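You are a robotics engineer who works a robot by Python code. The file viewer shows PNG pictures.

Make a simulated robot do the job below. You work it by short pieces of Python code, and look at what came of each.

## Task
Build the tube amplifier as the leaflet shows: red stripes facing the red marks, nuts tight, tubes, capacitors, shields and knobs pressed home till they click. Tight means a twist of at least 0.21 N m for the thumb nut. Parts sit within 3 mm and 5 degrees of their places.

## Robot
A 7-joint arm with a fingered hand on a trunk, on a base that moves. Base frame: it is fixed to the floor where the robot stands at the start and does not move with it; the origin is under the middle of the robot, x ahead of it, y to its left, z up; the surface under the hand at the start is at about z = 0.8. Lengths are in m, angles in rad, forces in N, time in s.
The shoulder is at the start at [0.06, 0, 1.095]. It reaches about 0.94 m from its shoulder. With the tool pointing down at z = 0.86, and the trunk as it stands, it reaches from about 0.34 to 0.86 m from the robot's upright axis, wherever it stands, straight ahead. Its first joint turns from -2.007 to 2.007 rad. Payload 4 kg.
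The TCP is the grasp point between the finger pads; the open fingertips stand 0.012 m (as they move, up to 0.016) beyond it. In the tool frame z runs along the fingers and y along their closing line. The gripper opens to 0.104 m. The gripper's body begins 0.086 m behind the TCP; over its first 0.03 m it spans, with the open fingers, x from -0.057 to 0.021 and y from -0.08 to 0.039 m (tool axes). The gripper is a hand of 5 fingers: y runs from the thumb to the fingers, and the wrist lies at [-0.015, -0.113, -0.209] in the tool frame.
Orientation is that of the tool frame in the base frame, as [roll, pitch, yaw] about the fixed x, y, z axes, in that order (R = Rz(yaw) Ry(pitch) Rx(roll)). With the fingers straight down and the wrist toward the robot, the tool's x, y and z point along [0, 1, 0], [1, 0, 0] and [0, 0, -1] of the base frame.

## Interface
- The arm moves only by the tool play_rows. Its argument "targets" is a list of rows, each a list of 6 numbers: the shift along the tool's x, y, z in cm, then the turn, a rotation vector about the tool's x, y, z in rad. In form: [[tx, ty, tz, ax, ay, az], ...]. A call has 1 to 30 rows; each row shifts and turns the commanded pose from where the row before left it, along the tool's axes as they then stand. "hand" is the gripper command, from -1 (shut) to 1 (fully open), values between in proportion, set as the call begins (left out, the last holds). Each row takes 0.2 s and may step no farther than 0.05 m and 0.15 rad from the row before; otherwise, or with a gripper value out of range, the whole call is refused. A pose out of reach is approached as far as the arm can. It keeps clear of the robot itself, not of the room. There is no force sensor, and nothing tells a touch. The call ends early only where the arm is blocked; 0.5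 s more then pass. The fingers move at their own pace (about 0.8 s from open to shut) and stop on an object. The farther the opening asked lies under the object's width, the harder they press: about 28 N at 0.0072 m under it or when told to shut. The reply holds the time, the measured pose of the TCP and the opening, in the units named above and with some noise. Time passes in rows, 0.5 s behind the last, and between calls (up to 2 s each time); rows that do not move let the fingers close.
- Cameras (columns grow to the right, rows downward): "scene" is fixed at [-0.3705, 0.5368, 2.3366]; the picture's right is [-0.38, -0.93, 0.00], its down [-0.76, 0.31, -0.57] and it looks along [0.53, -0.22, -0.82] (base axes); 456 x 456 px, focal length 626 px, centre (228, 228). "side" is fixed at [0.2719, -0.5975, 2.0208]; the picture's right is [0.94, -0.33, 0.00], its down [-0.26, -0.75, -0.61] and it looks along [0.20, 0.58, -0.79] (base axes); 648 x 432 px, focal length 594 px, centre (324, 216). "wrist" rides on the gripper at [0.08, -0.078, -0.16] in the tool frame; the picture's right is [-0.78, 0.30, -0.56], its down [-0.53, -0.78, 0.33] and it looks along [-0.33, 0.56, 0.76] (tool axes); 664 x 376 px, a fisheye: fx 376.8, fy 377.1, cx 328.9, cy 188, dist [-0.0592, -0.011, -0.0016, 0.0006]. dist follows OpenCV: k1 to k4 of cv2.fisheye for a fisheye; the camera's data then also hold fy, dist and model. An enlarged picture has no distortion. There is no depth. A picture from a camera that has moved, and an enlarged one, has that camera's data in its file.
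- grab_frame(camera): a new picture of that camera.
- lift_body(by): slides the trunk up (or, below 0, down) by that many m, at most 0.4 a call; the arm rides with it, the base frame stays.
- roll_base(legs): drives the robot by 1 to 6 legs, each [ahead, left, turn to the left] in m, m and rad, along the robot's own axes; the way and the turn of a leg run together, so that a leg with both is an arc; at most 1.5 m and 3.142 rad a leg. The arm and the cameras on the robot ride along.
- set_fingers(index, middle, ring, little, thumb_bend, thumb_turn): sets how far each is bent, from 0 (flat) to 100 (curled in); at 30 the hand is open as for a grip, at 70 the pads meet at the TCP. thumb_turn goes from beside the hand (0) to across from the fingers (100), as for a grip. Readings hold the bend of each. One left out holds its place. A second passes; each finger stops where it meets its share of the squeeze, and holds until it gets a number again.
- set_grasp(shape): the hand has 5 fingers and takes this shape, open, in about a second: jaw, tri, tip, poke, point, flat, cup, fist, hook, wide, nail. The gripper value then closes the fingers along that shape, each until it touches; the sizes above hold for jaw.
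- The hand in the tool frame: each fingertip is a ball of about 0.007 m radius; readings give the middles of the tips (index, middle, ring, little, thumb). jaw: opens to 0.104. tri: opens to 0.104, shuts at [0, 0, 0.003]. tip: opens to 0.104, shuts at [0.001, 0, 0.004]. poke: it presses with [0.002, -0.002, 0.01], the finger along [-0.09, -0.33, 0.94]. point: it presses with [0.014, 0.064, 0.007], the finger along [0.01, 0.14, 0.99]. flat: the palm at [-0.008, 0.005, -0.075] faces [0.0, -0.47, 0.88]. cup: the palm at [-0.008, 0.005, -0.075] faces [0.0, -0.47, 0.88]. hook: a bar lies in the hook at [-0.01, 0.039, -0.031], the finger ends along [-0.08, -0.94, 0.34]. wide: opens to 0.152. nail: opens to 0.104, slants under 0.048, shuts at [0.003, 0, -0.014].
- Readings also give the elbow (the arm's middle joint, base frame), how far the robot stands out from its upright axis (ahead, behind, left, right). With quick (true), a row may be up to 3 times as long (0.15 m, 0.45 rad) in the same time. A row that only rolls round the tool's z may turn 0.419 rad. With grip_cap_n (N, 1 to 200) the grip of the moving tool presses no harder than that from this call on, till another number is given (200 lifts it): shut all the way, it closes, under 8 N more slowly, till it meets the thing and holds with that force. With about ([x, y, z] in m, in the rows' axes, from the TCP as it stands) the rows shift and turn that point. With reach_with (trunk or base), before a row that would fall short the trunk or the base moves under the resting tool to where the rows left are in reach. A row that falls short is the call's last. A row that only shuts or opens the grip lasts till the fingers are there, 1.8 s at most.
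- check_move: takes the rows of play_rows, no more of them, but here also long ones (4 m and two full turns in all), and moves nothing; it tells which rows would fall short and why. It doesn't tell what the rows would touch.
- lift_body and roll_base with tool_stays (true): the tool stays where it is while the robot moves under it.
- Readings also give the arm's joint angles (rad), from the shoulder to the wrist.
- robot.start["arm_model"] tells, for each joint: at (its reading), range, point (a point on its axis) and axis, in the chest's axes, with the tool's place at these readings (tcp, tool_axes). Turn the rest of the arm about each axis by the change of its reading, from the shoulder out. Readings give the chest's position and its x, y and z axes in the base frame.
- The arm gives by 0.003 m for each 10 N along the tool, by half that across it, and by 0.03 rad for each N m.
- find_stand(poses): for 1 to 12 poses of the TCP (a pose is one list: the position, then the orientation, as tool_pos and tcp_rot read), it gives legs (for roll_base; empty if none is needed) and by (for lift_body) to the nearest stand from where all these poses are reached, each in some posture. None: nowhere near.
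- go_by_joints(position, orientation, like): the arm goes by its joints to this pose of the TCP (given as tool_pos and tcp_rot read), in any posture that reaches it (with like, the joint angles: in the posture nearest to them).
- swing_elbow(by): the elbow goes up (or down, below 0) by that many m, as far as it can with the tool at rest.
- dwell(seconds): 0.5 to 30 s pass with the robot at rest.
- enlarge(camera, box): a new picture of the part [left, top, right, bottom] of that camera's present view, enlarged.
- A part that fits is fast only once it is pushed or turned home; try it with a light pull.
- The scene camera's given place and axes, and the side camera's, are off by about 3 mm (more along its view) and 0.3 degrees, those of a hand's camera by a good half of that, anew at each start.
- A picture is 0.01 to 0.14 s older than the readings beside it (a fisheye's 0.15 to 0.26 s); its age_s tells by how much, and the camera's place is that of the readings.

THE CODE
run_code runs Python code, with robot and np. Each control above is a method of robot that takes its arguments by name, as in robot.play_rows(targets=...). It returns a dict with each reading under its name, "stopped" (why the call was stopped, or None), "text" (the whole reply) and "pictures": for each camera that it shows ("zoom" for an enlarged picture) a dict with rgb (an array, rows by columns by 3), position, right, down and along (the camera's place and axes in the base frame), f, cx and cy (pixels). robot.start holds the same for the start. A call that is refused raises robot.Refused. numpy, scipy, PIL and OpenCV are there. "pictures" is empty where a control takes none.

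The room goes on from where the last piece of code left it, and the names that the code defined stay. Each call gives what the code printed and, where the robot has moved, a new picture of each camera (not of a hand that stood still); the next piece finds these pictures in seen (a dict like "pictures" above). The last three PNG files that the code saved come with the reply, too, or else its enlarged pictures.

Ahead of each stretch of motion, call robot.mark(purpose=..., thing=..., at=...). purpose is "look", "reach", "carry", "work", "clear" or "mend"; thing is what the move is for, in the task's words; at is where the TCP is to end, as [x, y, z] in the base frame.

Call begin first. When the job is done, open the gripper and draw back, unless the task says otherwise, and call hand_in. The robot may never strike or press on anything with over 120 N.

Request:
begin()

```text
The code runs in /workdir/runs/start0.
clock: 0.0
tool_pos: [0.4324, 0.2324, 1.1607]
tcp_rot: [3.137, 0.0, 1.572]
gripper_width: 0.1038
shape: jaw
bend: [30.0, 30.0, 30.0, 30.0, 30.0, 97.0]
fingertips: [[0.0062, 0.0579, 0.0027], [-0.0102, 0.0587, 0.0043], [-0.0276, 0.0594, 0.0002], [-0.0421, 0.0564, -0.0189], [-0.0001, -0.0593, 0.0025]]
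joint angles: [-0.354, -0.01, 0.302, 1.803, -0.487, 0.873, 0.887]
elbow: [0.0585, -0.0025, 1.4421]
trunk travel left (down, up): [-0.675, 0.315]
robot x, y, heading: [-0.0022, -0.0036, 0.003]
stands out: [0.508, 0.278, 0.278, 0.276]
chest position: [-0.0076, 0.0091, 1.0964]
chest axes: [[1.0, 0.0, 0.0064], [0.0, 1.0, -0.0081], [-0.0064, 0.0081, 0.9999]]
at 0 s; pictures: scene, wrist, side
```

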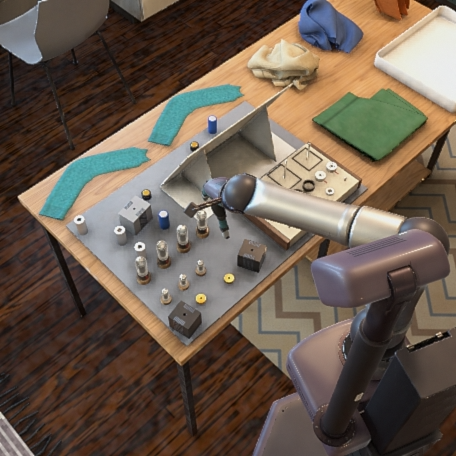

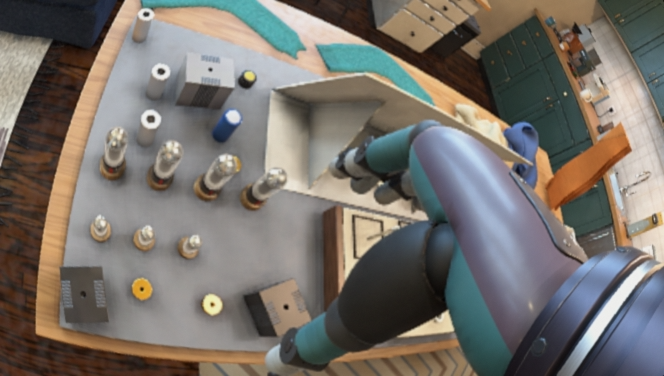

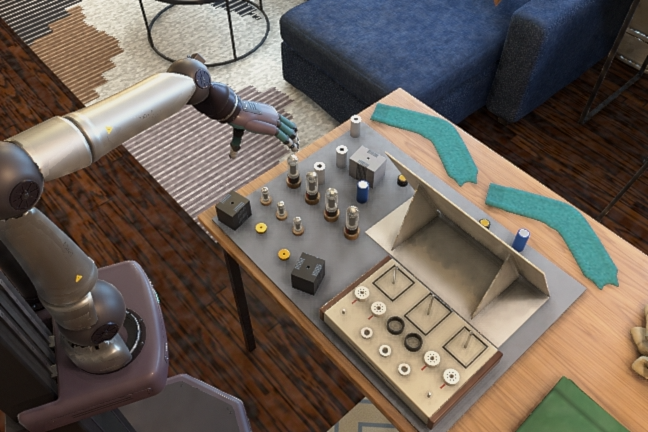

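```python
print(robot.start.keys())
print(robot.start['arm_model'])
for k,p in robot.start['pictures'].items():
    print(k,{a:(b if a!='rgb' else b.shape) for a,b in p.items()})
from PIL import Image
r=robot.enlarge(camera='side',box=[310,240,520,432])
print(r['text'])
p=r['pictures']['zoom']; print({a:(b if a!='rgb' else b.shape) for a,b in p.items()})
r=robot.enlarge(camera='side',box=[200,100,420,310])
r=robot.enlarge(camera='scene',box=[150,70,370,260])
```

```text
dict_keys(['stopped', 'text', 'clock', 'tool_pos', 'tcp_rot', 'gripper_width', 'shape', 'bend', 'fingertips', 'joint angles', 'elbow', 'trunk travel left (down, up)', 'robot x, y, heading', 'stands out', 'chest position', 'chest axes', 'pictures', 'arm_model'])
{'at': [-0.35483, -0.01082, 0.30159, 1.80275, -0.48712, 0.87249, 0.88663], 'range': [[-1.95477, 1.95477], [-0.31416, 2.70526], [-2.56563, 2.56563], [0.03491, 2.6529], [-2.86234, 2.86234], [-2.00713, 2.00713], [-3.00197, 3.00197]], 'point': [[0.0664, -0.0081, -0.1013], [0.067, -0.0089, -0.0013], [0.0666, -0.0101, 0.1037], [0.0657, -0.013, 0.3486], [0.1521, 0.0538, 0.324], [0.3358, 0.1958, 0.2717], [0.3774, 0.1967, 0.2154]], 'axis': [[-0.0064, 0.0081, -0.9999], [-0.3474, 0.9377, 0.0098], [-0.0038, -0.0119, 0.9999], [-0.6103, 0.7921, 0.0071], [0.7718, 0.5966, -0.2199], [-0.6228, 0.6397, -0.4503], [0.5942, 0.0124, -0.8042]], 'slides': [False, False, False, False, False, False, False], 'tcp': [0.4473, 0.2141, 0.0616], 'tool_axes': [[0.0007, 0.9999, 0.0159], [1.0, -0.0005, -0.0095], [-0.0095, 0.0159, -0.9998]]}
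scene {'position': array([-0.3705,  0.5368,  2.3366]), 'right': array([-0.3794, -0.9253,  0.    ]), 'down': array([-0.7578,  0.3107, -0.5737]), 'along': array([ 0.5308, -0.2176, -0.8191]), 'f': 626.4, 'cx': 228.0, 'cy': 228.0, 'age_s': 0.032, 'rgb': (456, 456, 3)}
wrist {'position': array([0.3546, 0.3133, 1.3203]), 'right': array([ 0.2936, -0.7763,  0.5578]), 'down': array([-0.7767, -0.5339, -0.3342]), 'along': array([ 0.5572, -0.3351, -0.7597]), 'f': 376.8, 'cx': 328.9, 'cy': 188.0, 'fy': 377.1, 'dist': array([-0.0592, -0.011 , -0.0016,  0.0006]), 'model': 'fisheye', 'age_s': 0.199, 'rgb': (376, 664, 3)}
side {'position': array([ 0.2719, -0.5975,  2.0208]), 'right': array([ 0.9436, -0.331 ,  0.    ]), 'down': array([-0.2619, -0.7467, -0.6115]), 'along': array([ 0.2024,  0.577 , -0.7913]), 'f': 593.5, 'cx': 324.0, 'cy': 216.0, 'age_s': 0.041, 'rgb': (432, 648, 3)}
2.25 times; it has an f, cx and cy of its own
{'position': array([ 0.2719, -0.5975,  2.0208]), 'right': array([ 0.9436, -0.331 ,  0.    ]), 'down': array([-0.2619, -0.7467, -0.6115]), 'along': array([ 0.2024,  0.577 , -0.7913]), 'f': 1335.3, 'cx': 119.2, 'cy': -54.0, 'age_s': 0.041, 'rgb': (432, 648, 3)}
at 0 s; pictures: 002_zoom.png, 003_zoom.png, 004_zoom.png
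```

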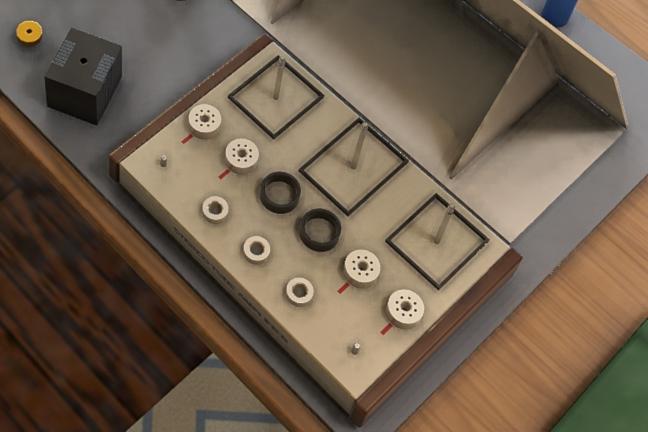

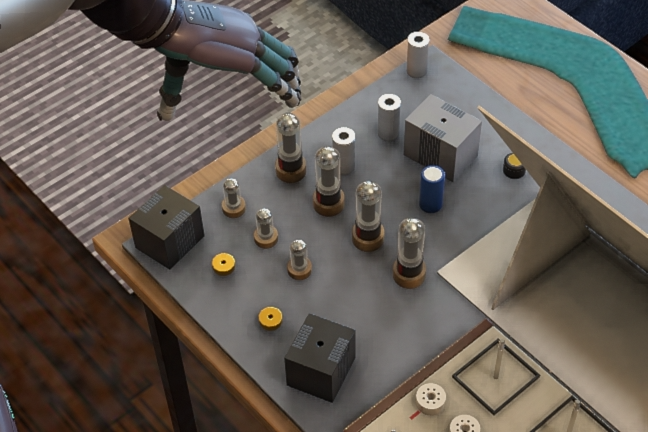

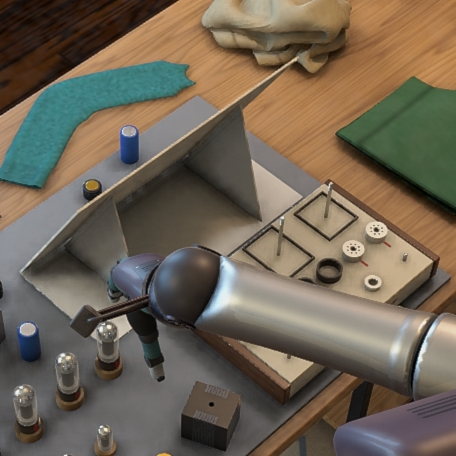

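```python
r=robot.enlarge(camera='side',box=[350,140,590,340])
r=robot.enlarge(camera='wrist',box=[240,50,560,240])
r=robot.enlarge(camera='scene',box=[150,70,310,230])
```

```text
at 0 s; pictures: 005_zoom.png, 006_zoom.png, 007_zoom.png
```

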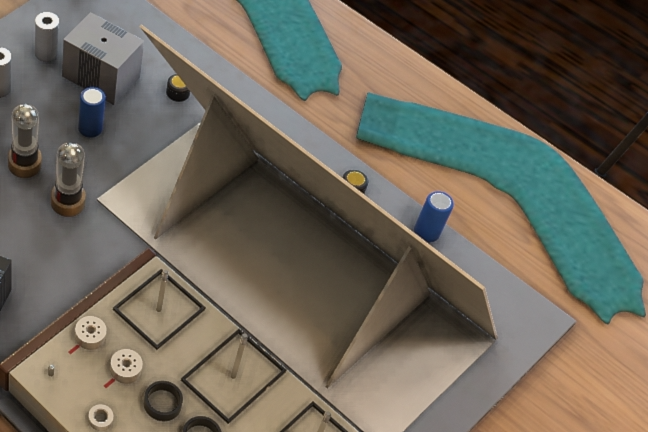

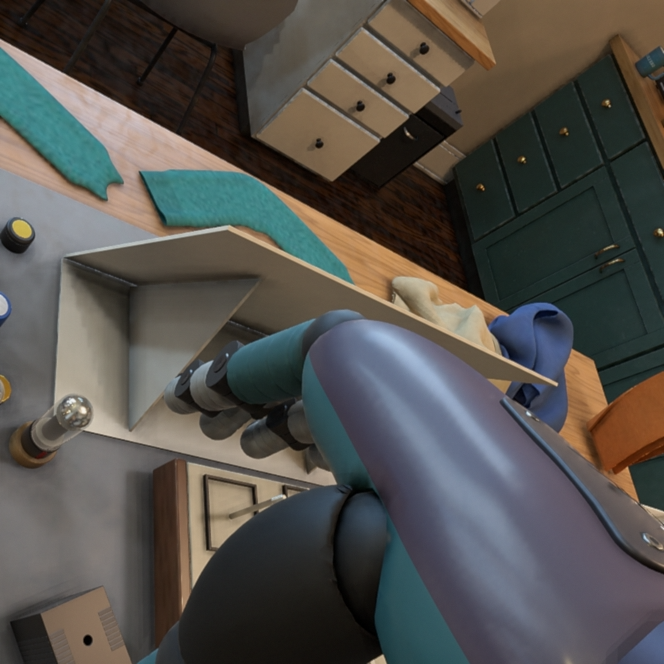

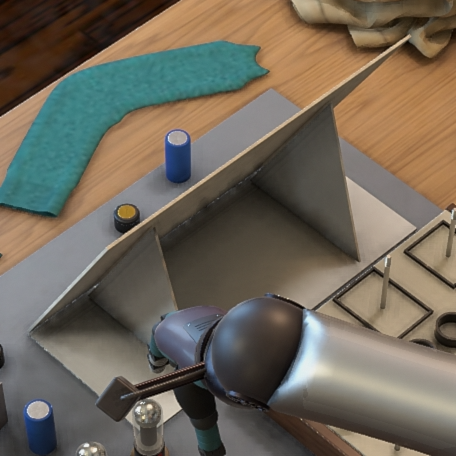

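```python
import cv2, os
from scipy.spatial.transform import Rotation as Rot
np.set_printoptions(precision=4,suppress=True,linewidth=160)
def ray(p,u,v):
    if p.get('model')=='fisheye':
        K=np.array([[p['f'],0,p['cx']],[0,p['fy'],p['cy']],[0,0,1.]])
        x,y=cv2.fisheye.undistortPoints(np.array([[[u,v]]],float),K,np.array(p['dist'],float))[0,0]
    else:
        x=(u-p['cx'])/p['f']; y=(v-p['cy'])/p.get('fy',p['f'])
    d=x*np.array(p['right'])+y*np.array(p['down'])+np.array(p['along'])
    return np.array(p['position'],float),d/np.linalg.norm(d)
def proj(p,X):
    X=np.atleast_2d(np.array(X,float))-p['position']
    c=np.stack([X@p['right'],X@p['down'],X@p['along']],1)
    if p.get('model')=='fisheye':
        r=np.hypot(c[:,0],c[:,1]); th=np.arctan2(r,c[:,2]); k=p['dist']
        td=th*(1+k[0]*th**2+k[1]*th**4+k[2]*th**6+k[3]*th**8)
        s=td/np.maximum(r,1e-9)
        o=np.stack([p['f']*c[:,0]*s+p['cx'],p['fy']*c[:,1]*s+p['cy']],1)
    else:
        o=np.stack([p['f']*c[:,0]/c[:,2]+p['cx'],p.get('fy',p['f'])*c[:,1]/c[:,2]+p['cy']],1)
    return o if len(o)>1 else o[0]
def onz(p,u,v,z):
    o,d=ray(p,u,v); return o+d*(z-o[2])/d[2]
def tri(*obs):
    A=np.zeros((3,3));b=np.zeros(3);R=[]
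    for p,u,v in obs:
        o,d=ray(p,u,v);M=np.eye(3)-np.outer(d,d);A+=M;b+=M@o;R.append((o,M))
    X=np.linalg.solve(A,b)
    return X,[round(float(np.linalg.norm(M@(X-o)))*1000,1) for o,M in R]
def zoom(cam,box):
    return robot.enlarge(camera=cam,box=[float(b) for b in box])['pictures']['zoom']
def zat(cam,X,half,pic=None):
    p=pic or robot.grab_frame(camera=cam)['pictures'][cam]
    u,v=proj(p,X)
    return zoom(cam,[u-half,v-half,u+half,v+half])
S0=robot.start['pictures']
sc,sd,wr=S0['scene'],S0['side'],S0['wrist']
for n,a,b in [('capL',(163,213),(363,183)),('capR',(212,118),(523,232)),('knobL',(146,192),(403,178)),('knobR',(194,144),(485,222)),('nut1',(201,298),(261,227)),('nut2',(229,278),(284,253)),
  ('shield1',(79,218),(356,117)),('shield2',(119,229),(342,149)),('shield3',(140,246),(319,165)),('T1',(185,314),(233,203)),('T2',(252,251),(308,267)),('TP',(135,209),(368,158)),
  ('boardTL',(191,155),(387,153)),('boardTR',(292,84),(544,273)),('boardBL',(160,187),(415,196)),('sockR',(332,166),(452,376))]:
    print(n,tri((sc,*a),(sd,*b)))
```

```text
capL (array([0.6934, 0.3031, 0.8788]), [0.9, 0.9])
capR (array([0.9953, 0.0327, 0.8795]), [0.3, 0.3])
knobL (array([0.817 , 0.3182, 0.837 ]), [2.4, 2.4])
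knobR (array([0.9485, 0.1145, 0.8373]), [0.2, 0.2])
nut1 (array([0.4178, 0.2922, 0.8284]), [1.4, 1.4])
nut2 (array([0.4484, 0.1978, 0.8279]), [0.4, 0.4])
shield1 (array([0.7635, 0.532 , 0.8835]), [1.6, 1.6])
shield2 (array([0.6872, 0.4363, 0.8764]), [2.5, 2.5])
shield3 (array([0.6088, 0.3991, 0.8788]), [1.6, 1.6])
T1 (array([0.3668, 0.3546, 0.872 ]), [1.3, 1.3])
T2 (array([0.4827, 0.1147, 0.869 ]), [0.0, 0.0])
TP (array([0.7349, 0.3744, 0.8841]), [0.0, 0.0])
boardTL (array([0.6987, 0.2048, 1.0827]), [0.1, 0.1])
boardTR (array([ 0.8597, -0.1703,  1.0699]), [1.6, 1.6])
boardBL (array([0.8335, 0.2683, 0.8154]), [4.8, 4.8])
sockR (array([ 0.6721, -0.2337,  0.8751]), [1.6, 1.6])
at 0 s; pictures: none, as the robot has not moved
```

```python
import time
a=zoom('side',[205,180,313,252])
b=zoom('side',[275,140,383,212])
c=zoom('side',[295,178,403,250])
```

```text
at 0 s; pictures: 008_zoom.png, 009_zoom.png, 010_zoom.png
```

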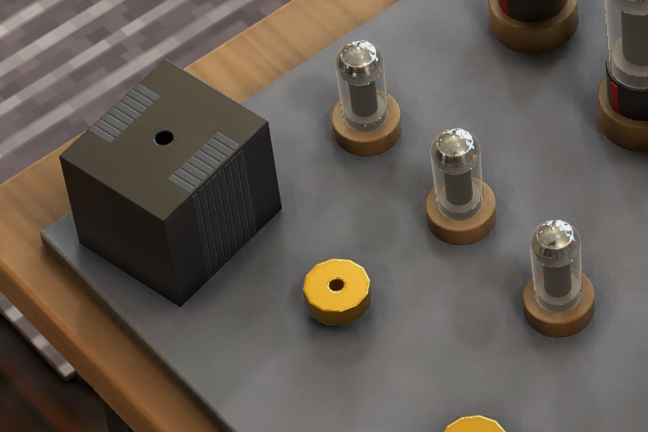

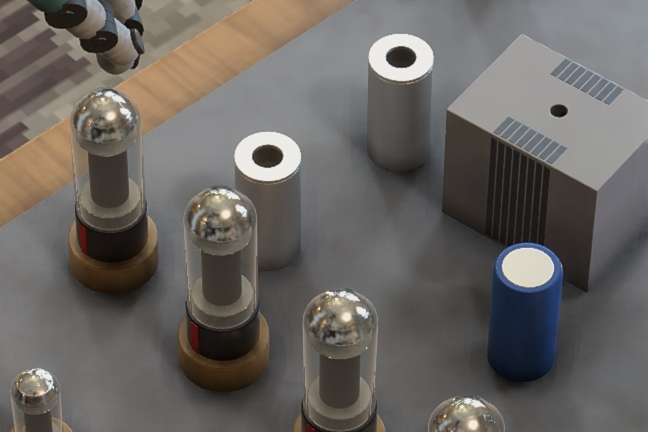

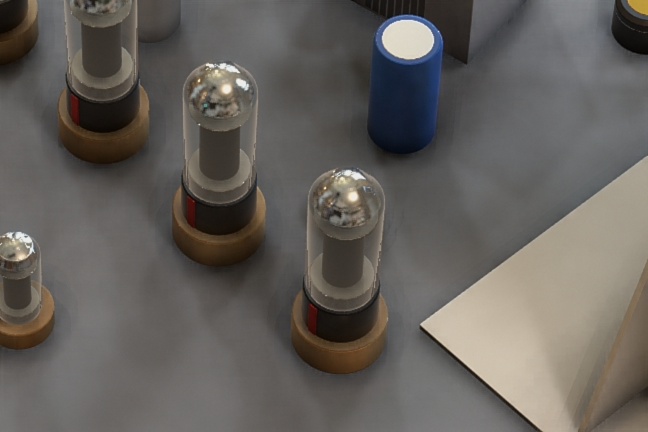

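```python
a=zoom('scene',[150,262,226,338])
b=zoom('scene',[125,205,215,295])
c=zoom('scene',[65,175,175,285])
```

```text
at 0 s; pictures: 011_zoom.png, 012_zoom.png, 013_zoom.png
```

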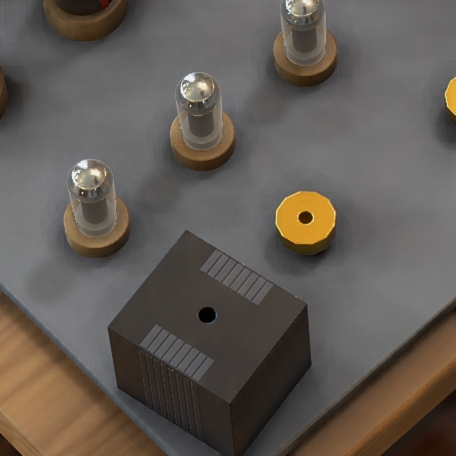

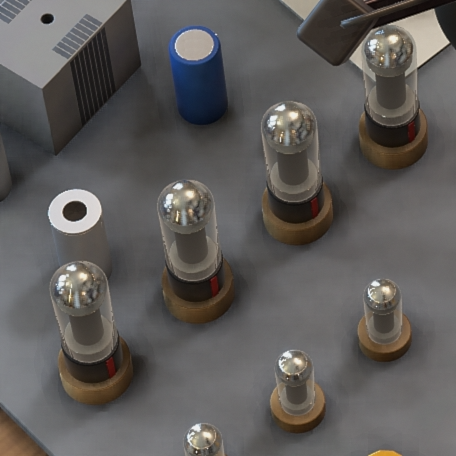

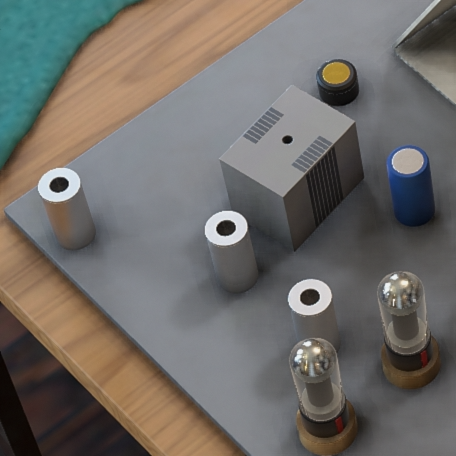

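```python
a=zoom('wrist',[80,110,300,280])
b=zoom('wrist',[40,200,240,350])
c=zoom('wrist',[110,0,280,160])
```

```text
at 0 s; pictures: 014_zoom.png, 015_zoom.png, 016_zoom.png
```

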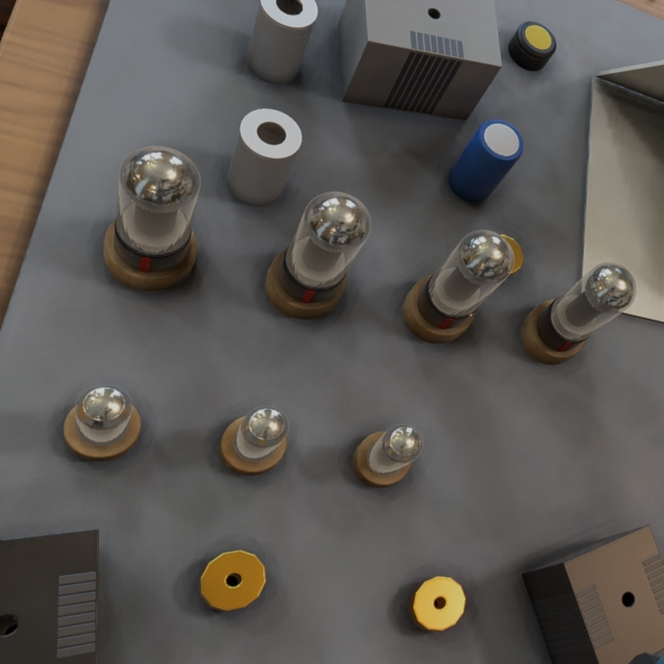

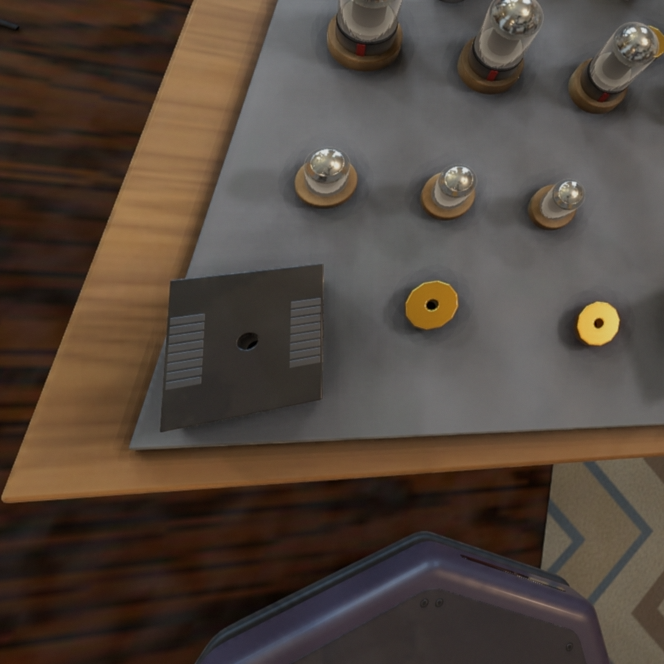

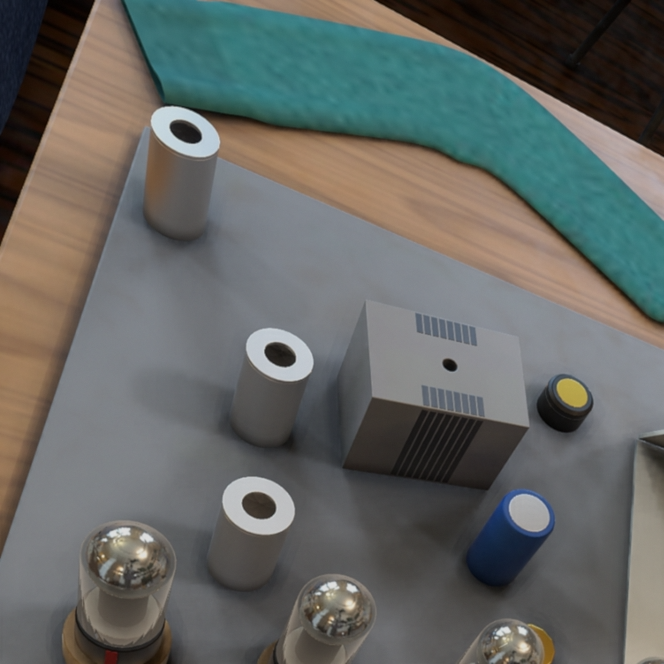

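```python
Z={}
Z['s1']=zoom('side',[325,255,433,327])
Z['s2']=zoom('side',[350,305,458,377])
Z['s3']=zoom('side',[395,325,503,397])
```

```text
at 0 s; pictures: 017_zoom.png, 018_zoom.png, 019_zoom.png
```

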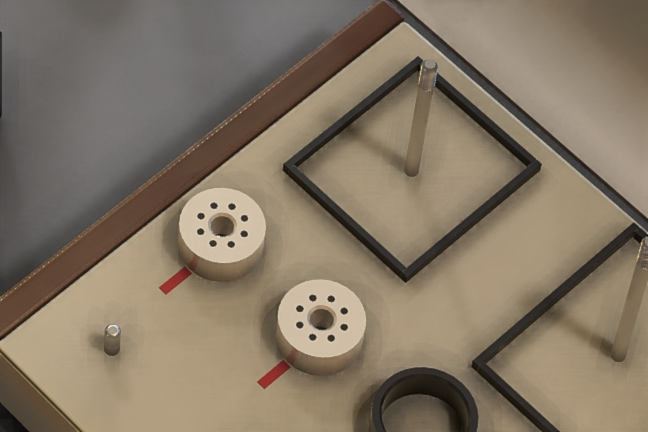

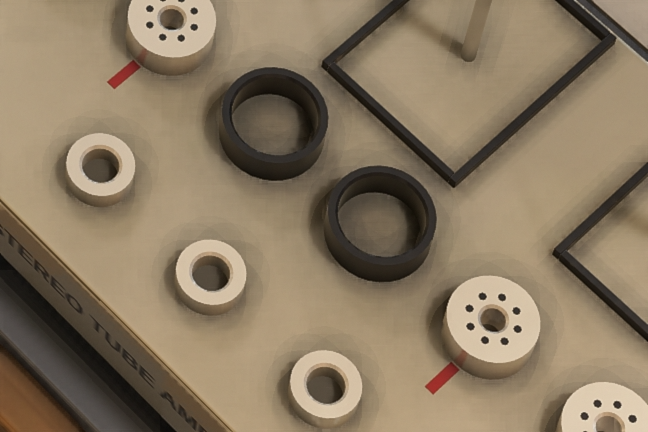

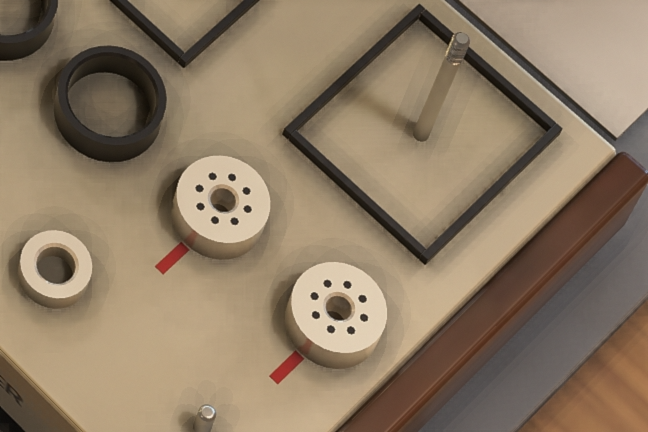

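```python
Z['c1']=zoom('scene',[288,135,364,211])
Z['c2']=zoom('scene',[245,175,321,251])
Z['s4']=zoom('side',[385,360,493,432])
```

```text
at 0 s; pictures: 020_zoom.png, 021_zoom.png, 022_zoom.png
```

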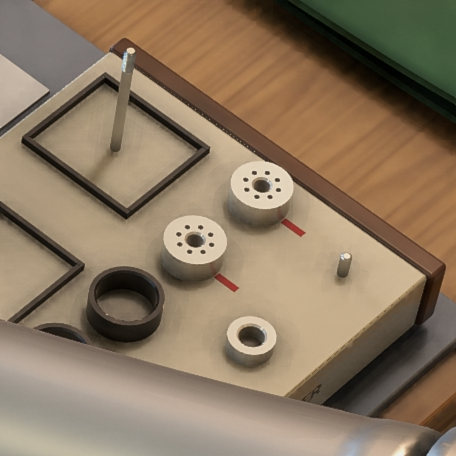

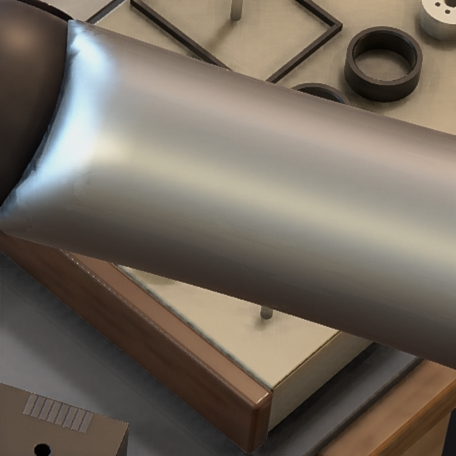

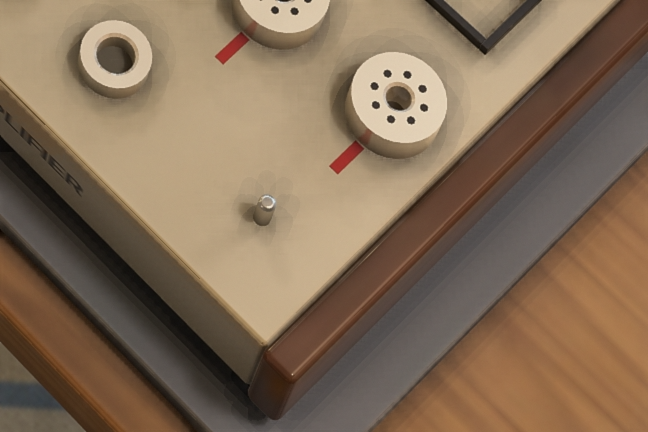

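```python
for n,a,b in [('oct4',('c1',261.5,185),('s3',339,307)),('oct3',('c1',195,239.5),('s3',223,198)),('nov3',('c1',251,336),('s3',56,263)),('cap2',('c1',126,293),('s3',110.5,93)),
 ('post3top',('c1',130,51),('s3',459.5,39)),('post3bot',('c1',115.5,148),('s3',421,135)),('shaftR',('c1',346,256),('s4',267,202)),
 ('f3a',('c1',22,141),('s3',419,5)),('f3b',('c1',108,72),('s3',561,128)),('f3c',('c1',210,149),('s3',426,259)),('f3d',('c1',128,214),('s3',283,131))]:
    print(n,tri((Z[a[0]],*a[1:]),(Z[b[0]],*b[1:])))
for n,a,z in [('oct1',('s1',223,224),.875),('oct2',('s1',322,317.5),.875),('nov1',('s2',101,164),.872),('nov2',('s2',211,272),.872),('nov3',('s2',325.5,383),.872),('cap1',('s2',274,112),.876),('cap2',('s2',381,212),.876),('shaftL',('s1',113,330),.875),('post1bot',('s1',412,173),.86),('post2bot',('s1',619,357),.86)]:
    print(n,onz(Z[a[0]],*a[1:],z))
```

```text
oct4 (array([ 0.6721, -0.2331,  0.8748]), [0.6, 0.6])
oct3 (array([ 0.6522, -0.1848,  0.8754]), [0.5, 0.5])
nov3 (array([ 0.5903, -0.1852,  0.8692]), [0.4, 0.4])
cap2 (array([ 0.6324, -0.1365,  0.8769]), [0.3, 0.3])
post3top (array([ 0.7319, -0.1812,  0.9357]), [0.2, 0.2])
post3bot (array([ 0.7325, -0.1816,  0.8618]), [0.6, 0.6])
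shaftR (array([ 0.6148, -0.251 ,  0.8739]), [0.5, 0.5])
f3a (array([ 0.7538, -0.1375,  0.8645]), [1.1, 1.1])
f3b (array([ 0.7767, -0.1981,  0.8687]), [1.0, 1.0])
f3c (array([ 0.7109, -0.2247,  0.8656]), [0.9, 0.9])
f3d (array([ 0.6864, -0.1656,  0.8661]), [0.1, 0.1])
oct1 [0.574  0.0079 0.875 ]
oct2 [ 0.5936 -0.0403  0.875 ]
nov1 [ 0.5482 -0.0847  0.872 ]
nov2 [ 0.5689 -0.1355  0.872 ]
nov3 [ 0.5898 -0.1859  0.872 ]
cap1 [ 0.613 -0.088  0.876]
cap2 [ 0.6328 -0.136   0.876 ]
shaftL [ 0.5202 -0.02    0.875 ]
post1bot [0.6537 0.0128 0.86  ]
post2bot [ 0.6939 -0.084   0.86  ]
at 0 s; pictures: none, as the robot has not moved
```

```python
AM=robot.start['arm_model']
q0=np.array(AM['at']);PT=np.array(AM['point']);AX=np.array(AM['axis']);AX/=np.linalg.norm(AX,axis=1)[:,None];RG=np.array(AM['range'])
T0p=np.array(AM['tcp']);T0R=Rot.from_matrix(np.array(AM['tool_axes']).T).as_matrix()
def rodr(a,t):
    K=np.array([[0,-a[2],a[1]],[a[2],0,-a[0]],[-a[1],a[0],0]]);return np.eye(3)+np.sin(t)*K+(1-np.cos(t))*K@K
def fk(q,full=False):
    R=np.eye(3);t=np.zeros(3);pts=[];axs=[]
    for i in range(7):
        pts.append(R@PT[i]+t);axs.append(R@AX[i])
        Ri=rodr(AX[i],q[i]-q0[i]);t=R@(PT[i]-Ri@PT[i])+t;R=R@Ri
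    p=R@T0p+t;Rt=R@T0R
    return (p,Rt,np.array(pts),np.array(axs)) if full else (p,Rt)
st=robot.start
Cp=np.array(st['chest position']);CR=np.array(st['chest axes']).T
p,R=fk(np.array(st['joint angles']));print(Cp+CR@p,CR@R,st['tool_pos'])
print(Cp+(CR@PT.T).T)
print('wrist pts in tool',(T0R.T@(PT-T0p).T).T,(T0R.T@AX.T).T)
U=np.array([0.377,-0.926,0]);V=np.array([0.926,0.377,0])
def uv(X):X=np.array(X);return np.array([X@U,X@V,X[2]])
for n,a,b in [('tabNL',(181,364),(198,215)),('tabFL',(19,197),(400,88)),('boardTL',(191,155),(387,153)),('boardTR',(292,84),(544,273))]:
    X,e=tri((sc,*a),(sd,*b));print(n,X,e,uv(X))
for n,X in [('capR',[0.9953,0.0327,0.8795]),('knobR',[0.9485,0.1145,0.837]),('knobL',[0.817,0.318,0.837]),('shield1',[0.7635,0.532,0.88]),('boardBL',[0.8335,0.2683,0.8154]),('chassis',[0.623,-0.1126,0.86])]: print(n,uv(X))
a=zoom('scene',[230,220,456,456]); b=zoom('side',[0,130,330,432])
```

```text
[0.4393 0.2235 1.1586] [[ 0.0016  1.     -0.0045]
 [ 1.     -0.0016  0.0074]
 [ 0.0074 -0.0045 -0.9999]] [0.4324, 0.2324, 1.1607]
[[ 0.0594  0.0002  0.9956]
 [ 0.0594  0.0002  1.0956]
 [ 0.0583 -0.0002  1.2006]
 [ 0.0559 -0.0011  1.4455]
 [ 0.1424  0.0655  1.4209]
 [ 0.3265  0.2071  1.3686]
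 [ 0.3684  0.2075  1.3126]]
wrist pts in tool [[-0.225  -0.3792  0.163 ]
 [-0.2242 -0.3796  0.063 ]
 [-0.2238 -0.381  -0.042 ]
 [-0.2228 -0.3842 -0.2869]
 [-0.1563 -0.2976 -0.2621]
 [-0.015  -0.1135 -0.2093]
 [-0.015  -0.0713 -0.1534]] [[-0.0078  0.0031  1.    ]
 [ 0.9375 -0.348   0.0084]
 [ 0.004  -0.0133 -0.9999]
 [ 0.7917 -0.6108  0.0113]
 [ 0.5936  0.7736  0.222 ]
 [ 0.6321 -0.6189  0.4663]
 [ 0.      0.6018  0.7986]]
tabNL [0.2747 0.4056 0.7974] [1.3, 1.3] [-0.2721  0.4073  0.7974]
tabFL [0.9715 0.6829 0.808 ] [1.1, 1.1] [-0.2662  1.157   0.808 ]
boardTL [0.6987 0.2048 1.0827] [0.1, 0.1] [0.0738 0.7242 1.0827]
boardTR [ 0.8597 -0.1703  1.0699] [1.6, 1.6] [0.4818 0.7319 1.0699]
capR [0.3449 0.934  0.8795]
knobR [0.2516 0.9215 0.837 ]
knobL [0.0135 0.8764 0.837 ]
shield1 [-0.2048  0.9076  0.88  ]
boardBL [0.0658 0.873  0.8154]
chassis [0.3391 0.5344 0.86  ]
at 0 s; pictures: 023_zoom.png, 024_zoom.png
```

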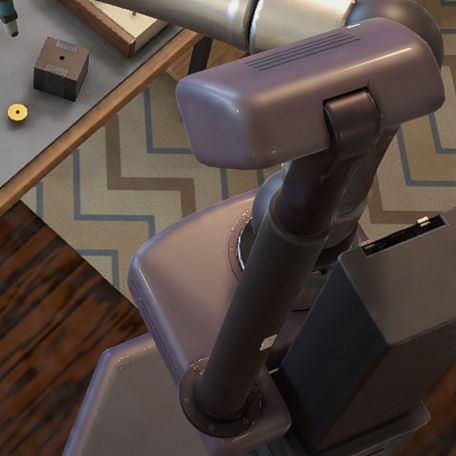

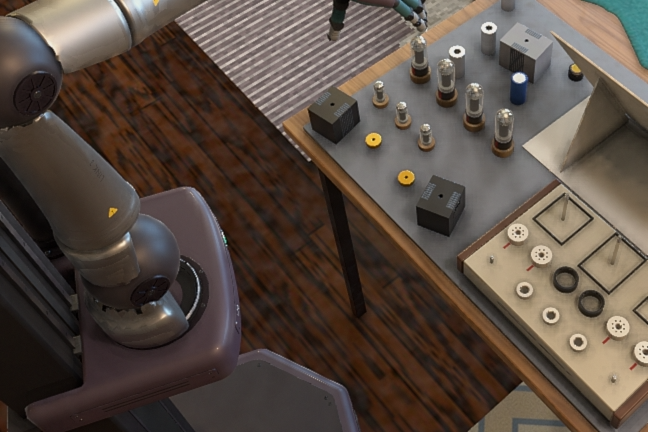

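```python
r=robot.grab_frame(camera='wrist');print(r.keys(),r['text'])
for i in range(4):
    p=robot.grab_frame(camera='wrist')['pictures']['wrist'];print(p['position'],p['along'],p['right'])
for i in range(2):
    p=zoom('wrist',[80,110,200,230]);print({k:v for k,v in p.items() if k!='rgb'})
r=robot.check_move(targets=[[0,0,1,0,0,0]]);print(r)
print(robot.find_stand(poses=[[0.9953,0.0327,0.862,np.pi,0,np.pi/2+0.387],[0.59,-0.185,0.9,np.pi,0,np.pi/2+0.387],[0.367,0.355,0.86,np.pi,0,np.pi/2+0.387]]))
print([m for m in dir(robot) if not m.startswith('_')])
print(tri((a,130,268),(b,190,188)))
```

```text
dict_keys(['stopped', 'text', 'taken', 'pictures']) taken
[0.3546 0.3133 1.3203] [ 0.5572 -0.3351 -0.7597] [ 0.2936 -0.7763  0.5578]
[0.3546 0.3133 1.3203] [ 0.5572 -0.3351 -0.7597] [ 0.2936 -0.7763  0.5578]
[0.3546 0.3133 1.3203] [ 0.5572 -0.3351 -0.7597] [ 0.2936 -0.7763  0.5578]
[0.3546 0.3133 1.3203] [ 0.5572 -0.3351 -0.7597] [ 0.2936 -0.7763  0.5578]
{'position': array([0.3546, 0.3133, 1.3203]), 'right': array([ 0.2936, -0.7763,  0.5578]), 'down': array([-0.7767, -0.5339, -0.3342]), 'along': array([ 0.5572, -0.3351, -0.7597]), 'f': 1408.7, 'cx': 1169.9, 'cy': 418.1, 'age_s': 0.199}
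{'position': array([0.3546, 0.3133, 1.3203]), 'right': array([ 0.2936, -0.7763,  0.5578]), 'down': array([-0.7767, -0.5339, -0.3342]), 'along': array([ 0.5572, -0.3351, -0.7597]), 'f': 1408.7, 'cx': 1169.9, 'cy': 418.1, 'age_s': 0.199}
{'stopped': None, 'text': 'every row is in reach\nfingertips at the last pose, as now bent (base frame): [[0.492, 0.237, 1.147], [0.493, 0.22, 1.146], [0.493, 0.203, 1.15], [0.491, 0.188, 1.169], [0.375, 0.231, 1.147]]', 'every row is in reach': '', 'fingertips at the last pose, as now bent (base frame)': [[0.492, 0.237, 1.147], [0.493, 0.22, 1.146], [0.493, 0.203, 1.15], [0.491, 0.188, 1.169], [0.375, 0.231, 1.147]], 'pictures': {}}
{'stopped': None, 'text': 'legs: [[0.3, 0.0, 0.0]]\nby: 0.0', 'legs': [[0.3, 0.0, 0.0]], 'by': 0.0, 'pictures': {}}
['Refused', 'start']
(array([0.1195, 0.1872, 0.971 ]), [0.0, 0.0])
at 0 s; pictures: scene, wrist, side, 030_zoom.png, 031_zoom.png
```

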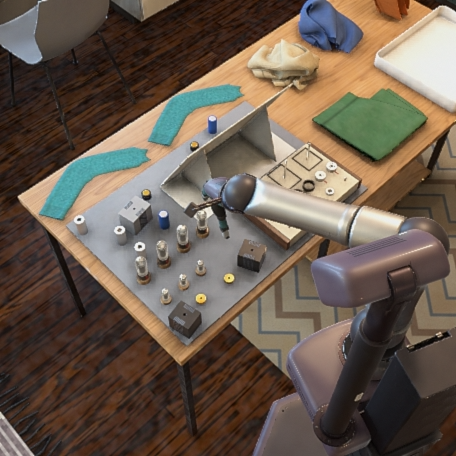

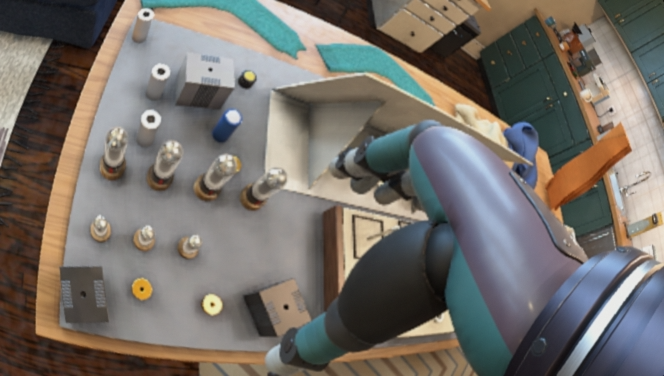

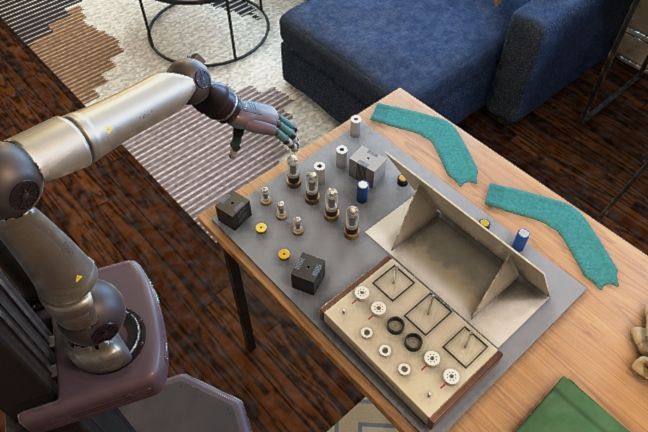

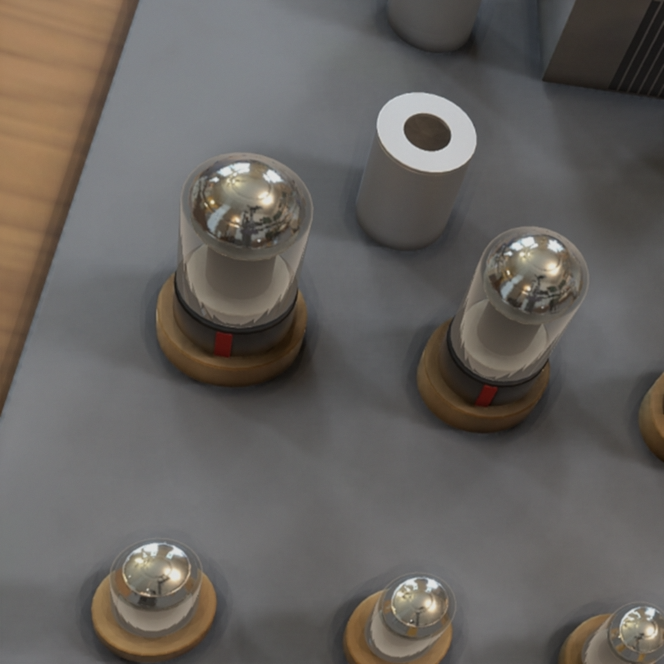

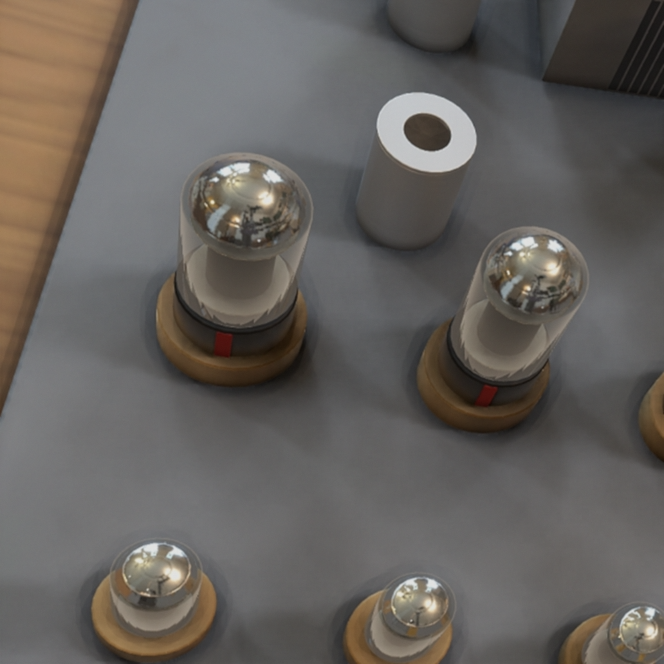

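```python
from scipy.optimize import least_squares
from scipy.ndimage import map_coordinates, gaussian_filter
FULL={'side':(648,432),'scene':(456,456),'wrist':(664,376)}
def grab(cam): return robot.grab_frame(camera=cam)['pictures'][cam]
def zc(cam,X,base,mag=6.0):
    u,v=proj(base,X);W,H=FULL[cam]
    if cam=='wrist': hw=hh=W/mag/2
    else: hw,hh=W/mag/2,H/mag/2
    u=np.clip(u,hw,W-hw);v=np.clip(v,hh,H-hh)
    return zoom(cam,[u-hw,v-hh,u+hw,v+hh])
def edges(pic,P2,N2,rng,pol=0,sig=1.0):
    # search along normals; pol=+1: brighter inside (against normal), -1 darker inside, 0 colour gradient
    key='_g%.1f'%sig
    if key not in pic: pic[key]=np.stack([gaussian_filter(pic['rgb'][...,c].astype(float),sig) for c in range(3)],0)
    G=pic[key];s=np.arange(-rng-1,rng+1.01,0.25)
    Q=P2[:,None,:]+s[None,:,None]*N2[:,None,:]
    I=np.stack([map_coordinates(G[c],[Q[...,1]-0.5,Q[...,0]-0.5],order=1,mode='nearest') for c in range(3)],-1)
    D=(I[:,8:]-I[:,:-8])/2;s2=s[4:-4]
    m=np.linalg.norm(D,axis=-1)/1.732 if pol==0 else -pol*D.mean(-1)
    m=m*(1-0.3*(s2/rng)**2)
    k=m.argmax(1);mm=m[np.arange(len(k)),k]
    off=np.zeros(len(k))
    for i in range(len(k)):
        lo=max(k[i]-5,0);w=np.clip(m[i,lo:k[i]+6]-0.6*mm[i],0,None)
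        off[i]=(w*s2[lo:k[i]+6]).sum()/max(w.sum(),1e-9)
    H,W=G.shape[1:]
    ok=(P2[:,0]>2)&(P2[:,0]<W-2)&(P2[:,1]>2)&(P2[:,1]<H-2)
    return P2+off[:,None]*N2,mm*ok
def circ(c,r,n=72,a0=0,a1=2*np.pi,R=None):
    a=np.linspace(a0,a1,n,endpoint=False);d=np.stack([np.cos(a),np.sin(a),0*a],1);t=np.stack([-np.sin(a),np.cos(a),0*a],1)
    if R is not None: d=d@R.T;t=t@R.T
    return np.array(c)+r*d,t,d
def pn(pic,P,T,D):
    p=proj(pic,P);t=proj(pic,P+1e-4*T)-p;t/=np.linalg.norm(t,axis=1)[:,None]
    n=np.stack([t[:,1],-t[:,0]],1);d=proj(pic,P+1e-4*D)-p
    n*=np.where((n*d).sum(1)<0,-1,1)[:,None];return p,n
def fitmodel(pics,model,x0,rngs=(8,4,2.5),prior=None,minm=2.0):
    # model(x,pic)-> list of (P,T,D,pol)
    x=np.array(x0,float)
    for rng in rngs:
        obs=[]
        for pic in pics:
            o=[]
            for P,T,D,pol in model(x,pic):
                p,n=pn(pic,P,T,D);e,m=edges(pic,p,n,rng,pol);w=np.clip(m/12,0,1)*(m>minm)
                o.append((e,n,np.sqrt(w)))
            obs.append(o)
        def res(y):
            out=[]
            for pic,o in zip(pics,obs):
                for (P,T,D,pol),(e,n,w) in zip(model(y,pic),o): out.append(((proj(pic,P)-e)*n).sum(1)*w)
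            if prior is not None: out.append(prior(y))
            return np.concatenate(out)
        s=least_squares(res,x,loss='soft_l1' if rng==rngs[0] else 'cauchy',f_scale=max(0.5,rng/6),x_scale=1e-3);x=s.x
    return x,float(np.median(np.abs(s.fun[s.fun!=0])))
def fitcirc(pic,c,r,pol=0,rngs=(10,5,2.5),fixr=False,a0=0,a1=2*np.pi):
    z=c[2]
    x,e=fitmodel([pic],lambda x,p:[(*circ([x[0],x[1],z],r if fixr else x[2],a0=a0,a1=a1),pol)],[c[0],c[1],r],rngs)
    return np.array([x[0],x[1],z]),x[2],e
def draw(pic,sets,col=(0,255,0),crop=None,scale=1):
    im=np.ascontiguousarray(pic['rgb']).copy()
    if scale!=1: im=cv2.resize(im,None,fx=scale,fy=scale,interpolation=cv2.INTER_CUBIC)
    for P in sets:
        for u,v in np.atleast_2d(proj(pic,P)):
            if abs(u)<5000 and abs(v)<5000: cv2.circle(im,(int((u*scale-0.5)*16),int((v*scale-0.5)*16)),10,col,-1,cv2.LINE_AA,4)
    return im
def tile(ims,ncol,size=200):
    ims=[cv2.resize(i,(size,size),interpolation=cv2.INTER_CUBIC) for i in ims]
    while len(ims)%ncol: ims.append(np.zeros_like(ims[0]))
    return np.vstack([np.hstack(ims[i:i+ncol]) for i in range(0,len(ims),ncol)])
def cropat(im,u,v,h):
    return cv2.getRectSubPix(im,(2*h,2*h),(float(u),float(v)))
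def save(im,name): Image.fromarray(im).save(name)
t=time.time()
LM0={'shield1':([0.7635,0.532,0.88],0.0125),'shield2':([0.6872,0.4363,0.88],0.0125),'shield3':([0.6088,0.3991,0.88],0.0125),'capL':([0.6934,0.3031,0.8788],0.010),'capR':([0.9953,0.0327,0.8795],0.010),
'knobL':([0.817,0.3182,0.837],0.009),'knobR':([0.9485,0.1145,0.8373],0.009),'nut1':([0.4178,0.2922,0.8284],0.014),'nut2':([0.4484,0.1978,0.8279],0.014),
'T1':([0.3668,0.3546,0.872],0.0037),'T2':([0.4827,0.1147,0.869],0.0037),'TP':([0.7349,0.3744,0.8841],0.0037)}
ZP={}
for cam in ['side','scene','wrist']:
    ims=[]
    for n,(X,r) in LM0.items():
        p=zc(cam,X,S0[cam]);ZP[cam,n]=p
        u,v=proj(p,X);ims.append(cropat(draw(p,[circ(X,r,24)[0]]),u,v,100))
    save(tile(ims,6),f't_{cam}.png')
print(time.time()-t)
```

```text
40.49494242668152
at 0 s; pictures: t_side.png, t_scene.png, t_wrist.png
```

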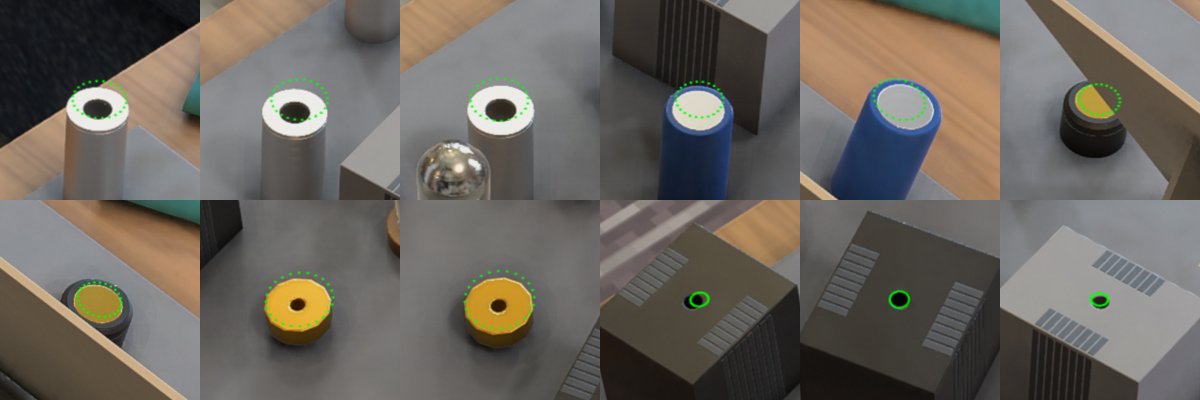

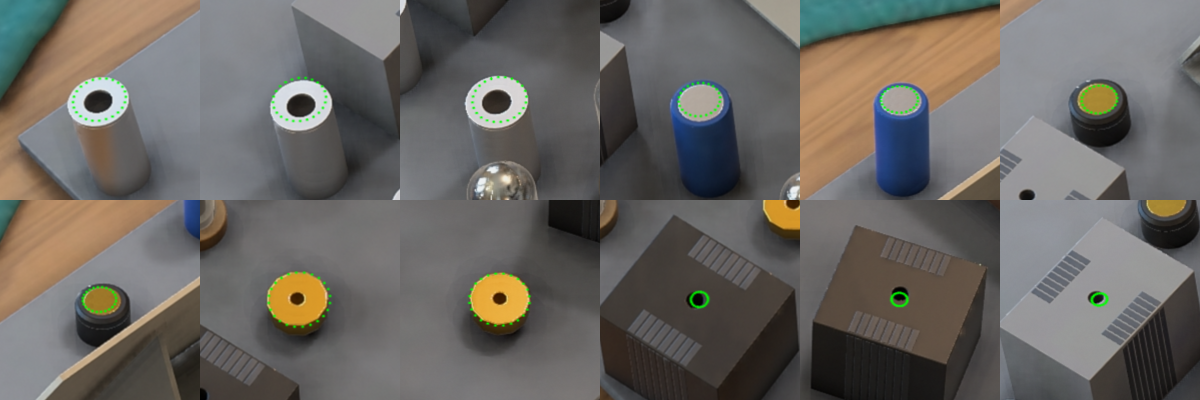

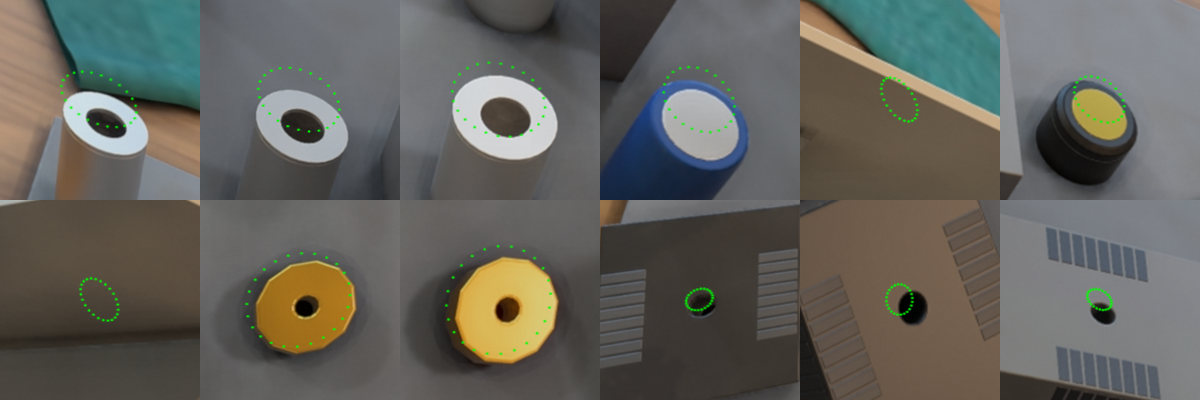

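```python
seeds={'side':{'shield1':(97,107),'shield2':(95,111),'shield3':(101,109),'capL':(99,107),'capR':(107,106),'knobR':(98,102),'nut1':(98,104),'nut2':(99,105),'T1':(93,102),'T2':(99,99),'TP':(101,103)},
'scene':{'shield1':(98,101),'shield2':(101,105),'shield3':(97,101),'capL':(101,102),'capR':(101,99),'knobL':(99,99),'knobR':(100,100),'nut1':(97,98),'nut2':(100,98),'T1':(95,99),'T2':(99,94),'TP':(97,98)},
'wrist':{'shield1':(106,122),'shield2':(103,125),'shield3':(105,117),'capL':(102,121),'knobL':(100,114),'nut1':(107,106),'nut2':(109,109),'T1':(103,104),'T2':(113,108),'TP':(103,113)}}
RAD={'shield':(0.0137,1),'cap':(0.0113,1),'knob':(0.009,1),'nut':(0.0032,-1),'T':(0.0036,-1)}
def radof(n):
    for k in RAD:
        if n.startswith(k): return RAD[k]
OBS=[]  # (view dict(cam,pose), name, xn, yn, sigma)
def addobs(cam,pic,name,X,sig=0.4):
    raw=pic.get('raw',pic)
    u,v=proj(pic,X)
    OBS.append(dict(cam=cam,pos=np.array(raw['position']),R=orth(raw),name=name,x=(u-pic['cx'])/pic['f'],y=(v-pic['cy'])/pic['f'],s=sig/pic['f']))
def orth(p): return Rot.from_matrix(np.array([p['right'],p['down'],p['along']]).T).as_matrix()
for cam in seeds:
    ims=[]
    for n,(du,dv) in seeds[cam].items():
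        p=ZP[cam,n];X=LM0[n][0];u,v=proj(p,X);c=onz(p,u+du-100,v+dv-100,X[2]);r,pol=radof(n)
        c,r2,e=fitcirc(p,c,r,pol,rngs=(4,2.5,2));print(cam,n,c,round(r2*1000,2),round(e,2));addobs(cam,p,n,c)
        ims.append(cropat(draw(p,[circ(c,r2,24)[0]]),u,v,70))
    save(tile(ims,6),f't_{cam}.png')
```

```text
side shield1 [0.7603 0.5263 0.88  ] 14.47 0.05
side shield2 [0.6825 0.4295 0.88  ] 14.42 0.04
side shield3 [0.6073 0.393  0.88  ] 14.42 0.04
side capL [0.6908 0.2976 0.8788] 11.01 0.07
side capR [0.9957 0.0289 0.8795] 11.1 0.09
side knobR [0.9469 0.1128 0.8373] 10.14 0.08
side nut1 [0.4164 0.2898 0.8284] 3.13 0.05
side nut2 [0.4473 0.195  0.8279] 3.1 0.07
side T1 [0.3641 0.3544 0.872 ] 3.75 0.05
side T2 [0.4831 0.1145 0.869 ] 3.73 0.07
side TP [0.7347 0.3727 0.8841] 3.7 0.04
scene shield1 [0.7625 0.5329 0.88  ] 14.47 0.08
scene shield2 [0.6836 0.4366 0.88  ] 14.49 0.08
scene shield3 [0.608  0.4008 0.88  ] 14.5 0.1
scene capL [0.6913 0.3032 0.8788] 11.09 0.1
scene capR [0.9939 0.0324 0.8795] 11.16 0.07
scene knobL [0.8177 0.3191 0.837 ] 10.16 0.12
scene knobR [0.947  0.1137 0.8373] 10.2 0.08
scene nut1 [0.4186 0.293  0.8284] 3.08 0.04
scene nut2 [0.4489 0.1975 0.8279] 3.12 0.06
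scene T1 [0.3673 0.3565 0.872 ] 3.68 0.1
scene T2 [0.4855 0.1132 0.869 ] 3.75 0.06
scene TP [0.7367 0.3757 0.8841] 3.67 0.03
wrist shield1 [0.7558 0.5242 0.88  ] 14.13 0.04
wrist shield2 [0.6787 0.4299 0.88  ] 14.13 0.03
wrist shield3 [0.6048 0.3946 0.88  ] 14.14 0.05
wrist capL [0.6866 0.2992 0.8788] 10.76 0.07
wrist knobL [0.8117 0.3155 0.837 ] 9.81 0.07
wrist nut1 [0.4169 0.2893 0.8284] 3.17 0.09
wrist nut2 [0.447  0.1946 0.8279] 3.25 0.05
wrist T1 [0.3656 0.3527 0.872 ] 3.73 0.12
wrist T2 [0.4824 0.1104 0.869 ] 4.07 0.08
wrist TP [0.7311 0.3711 0.8841] 3.74 0.05
at 0 s; pictures: t_side.png, t_scene.png, t_wrist.png
```

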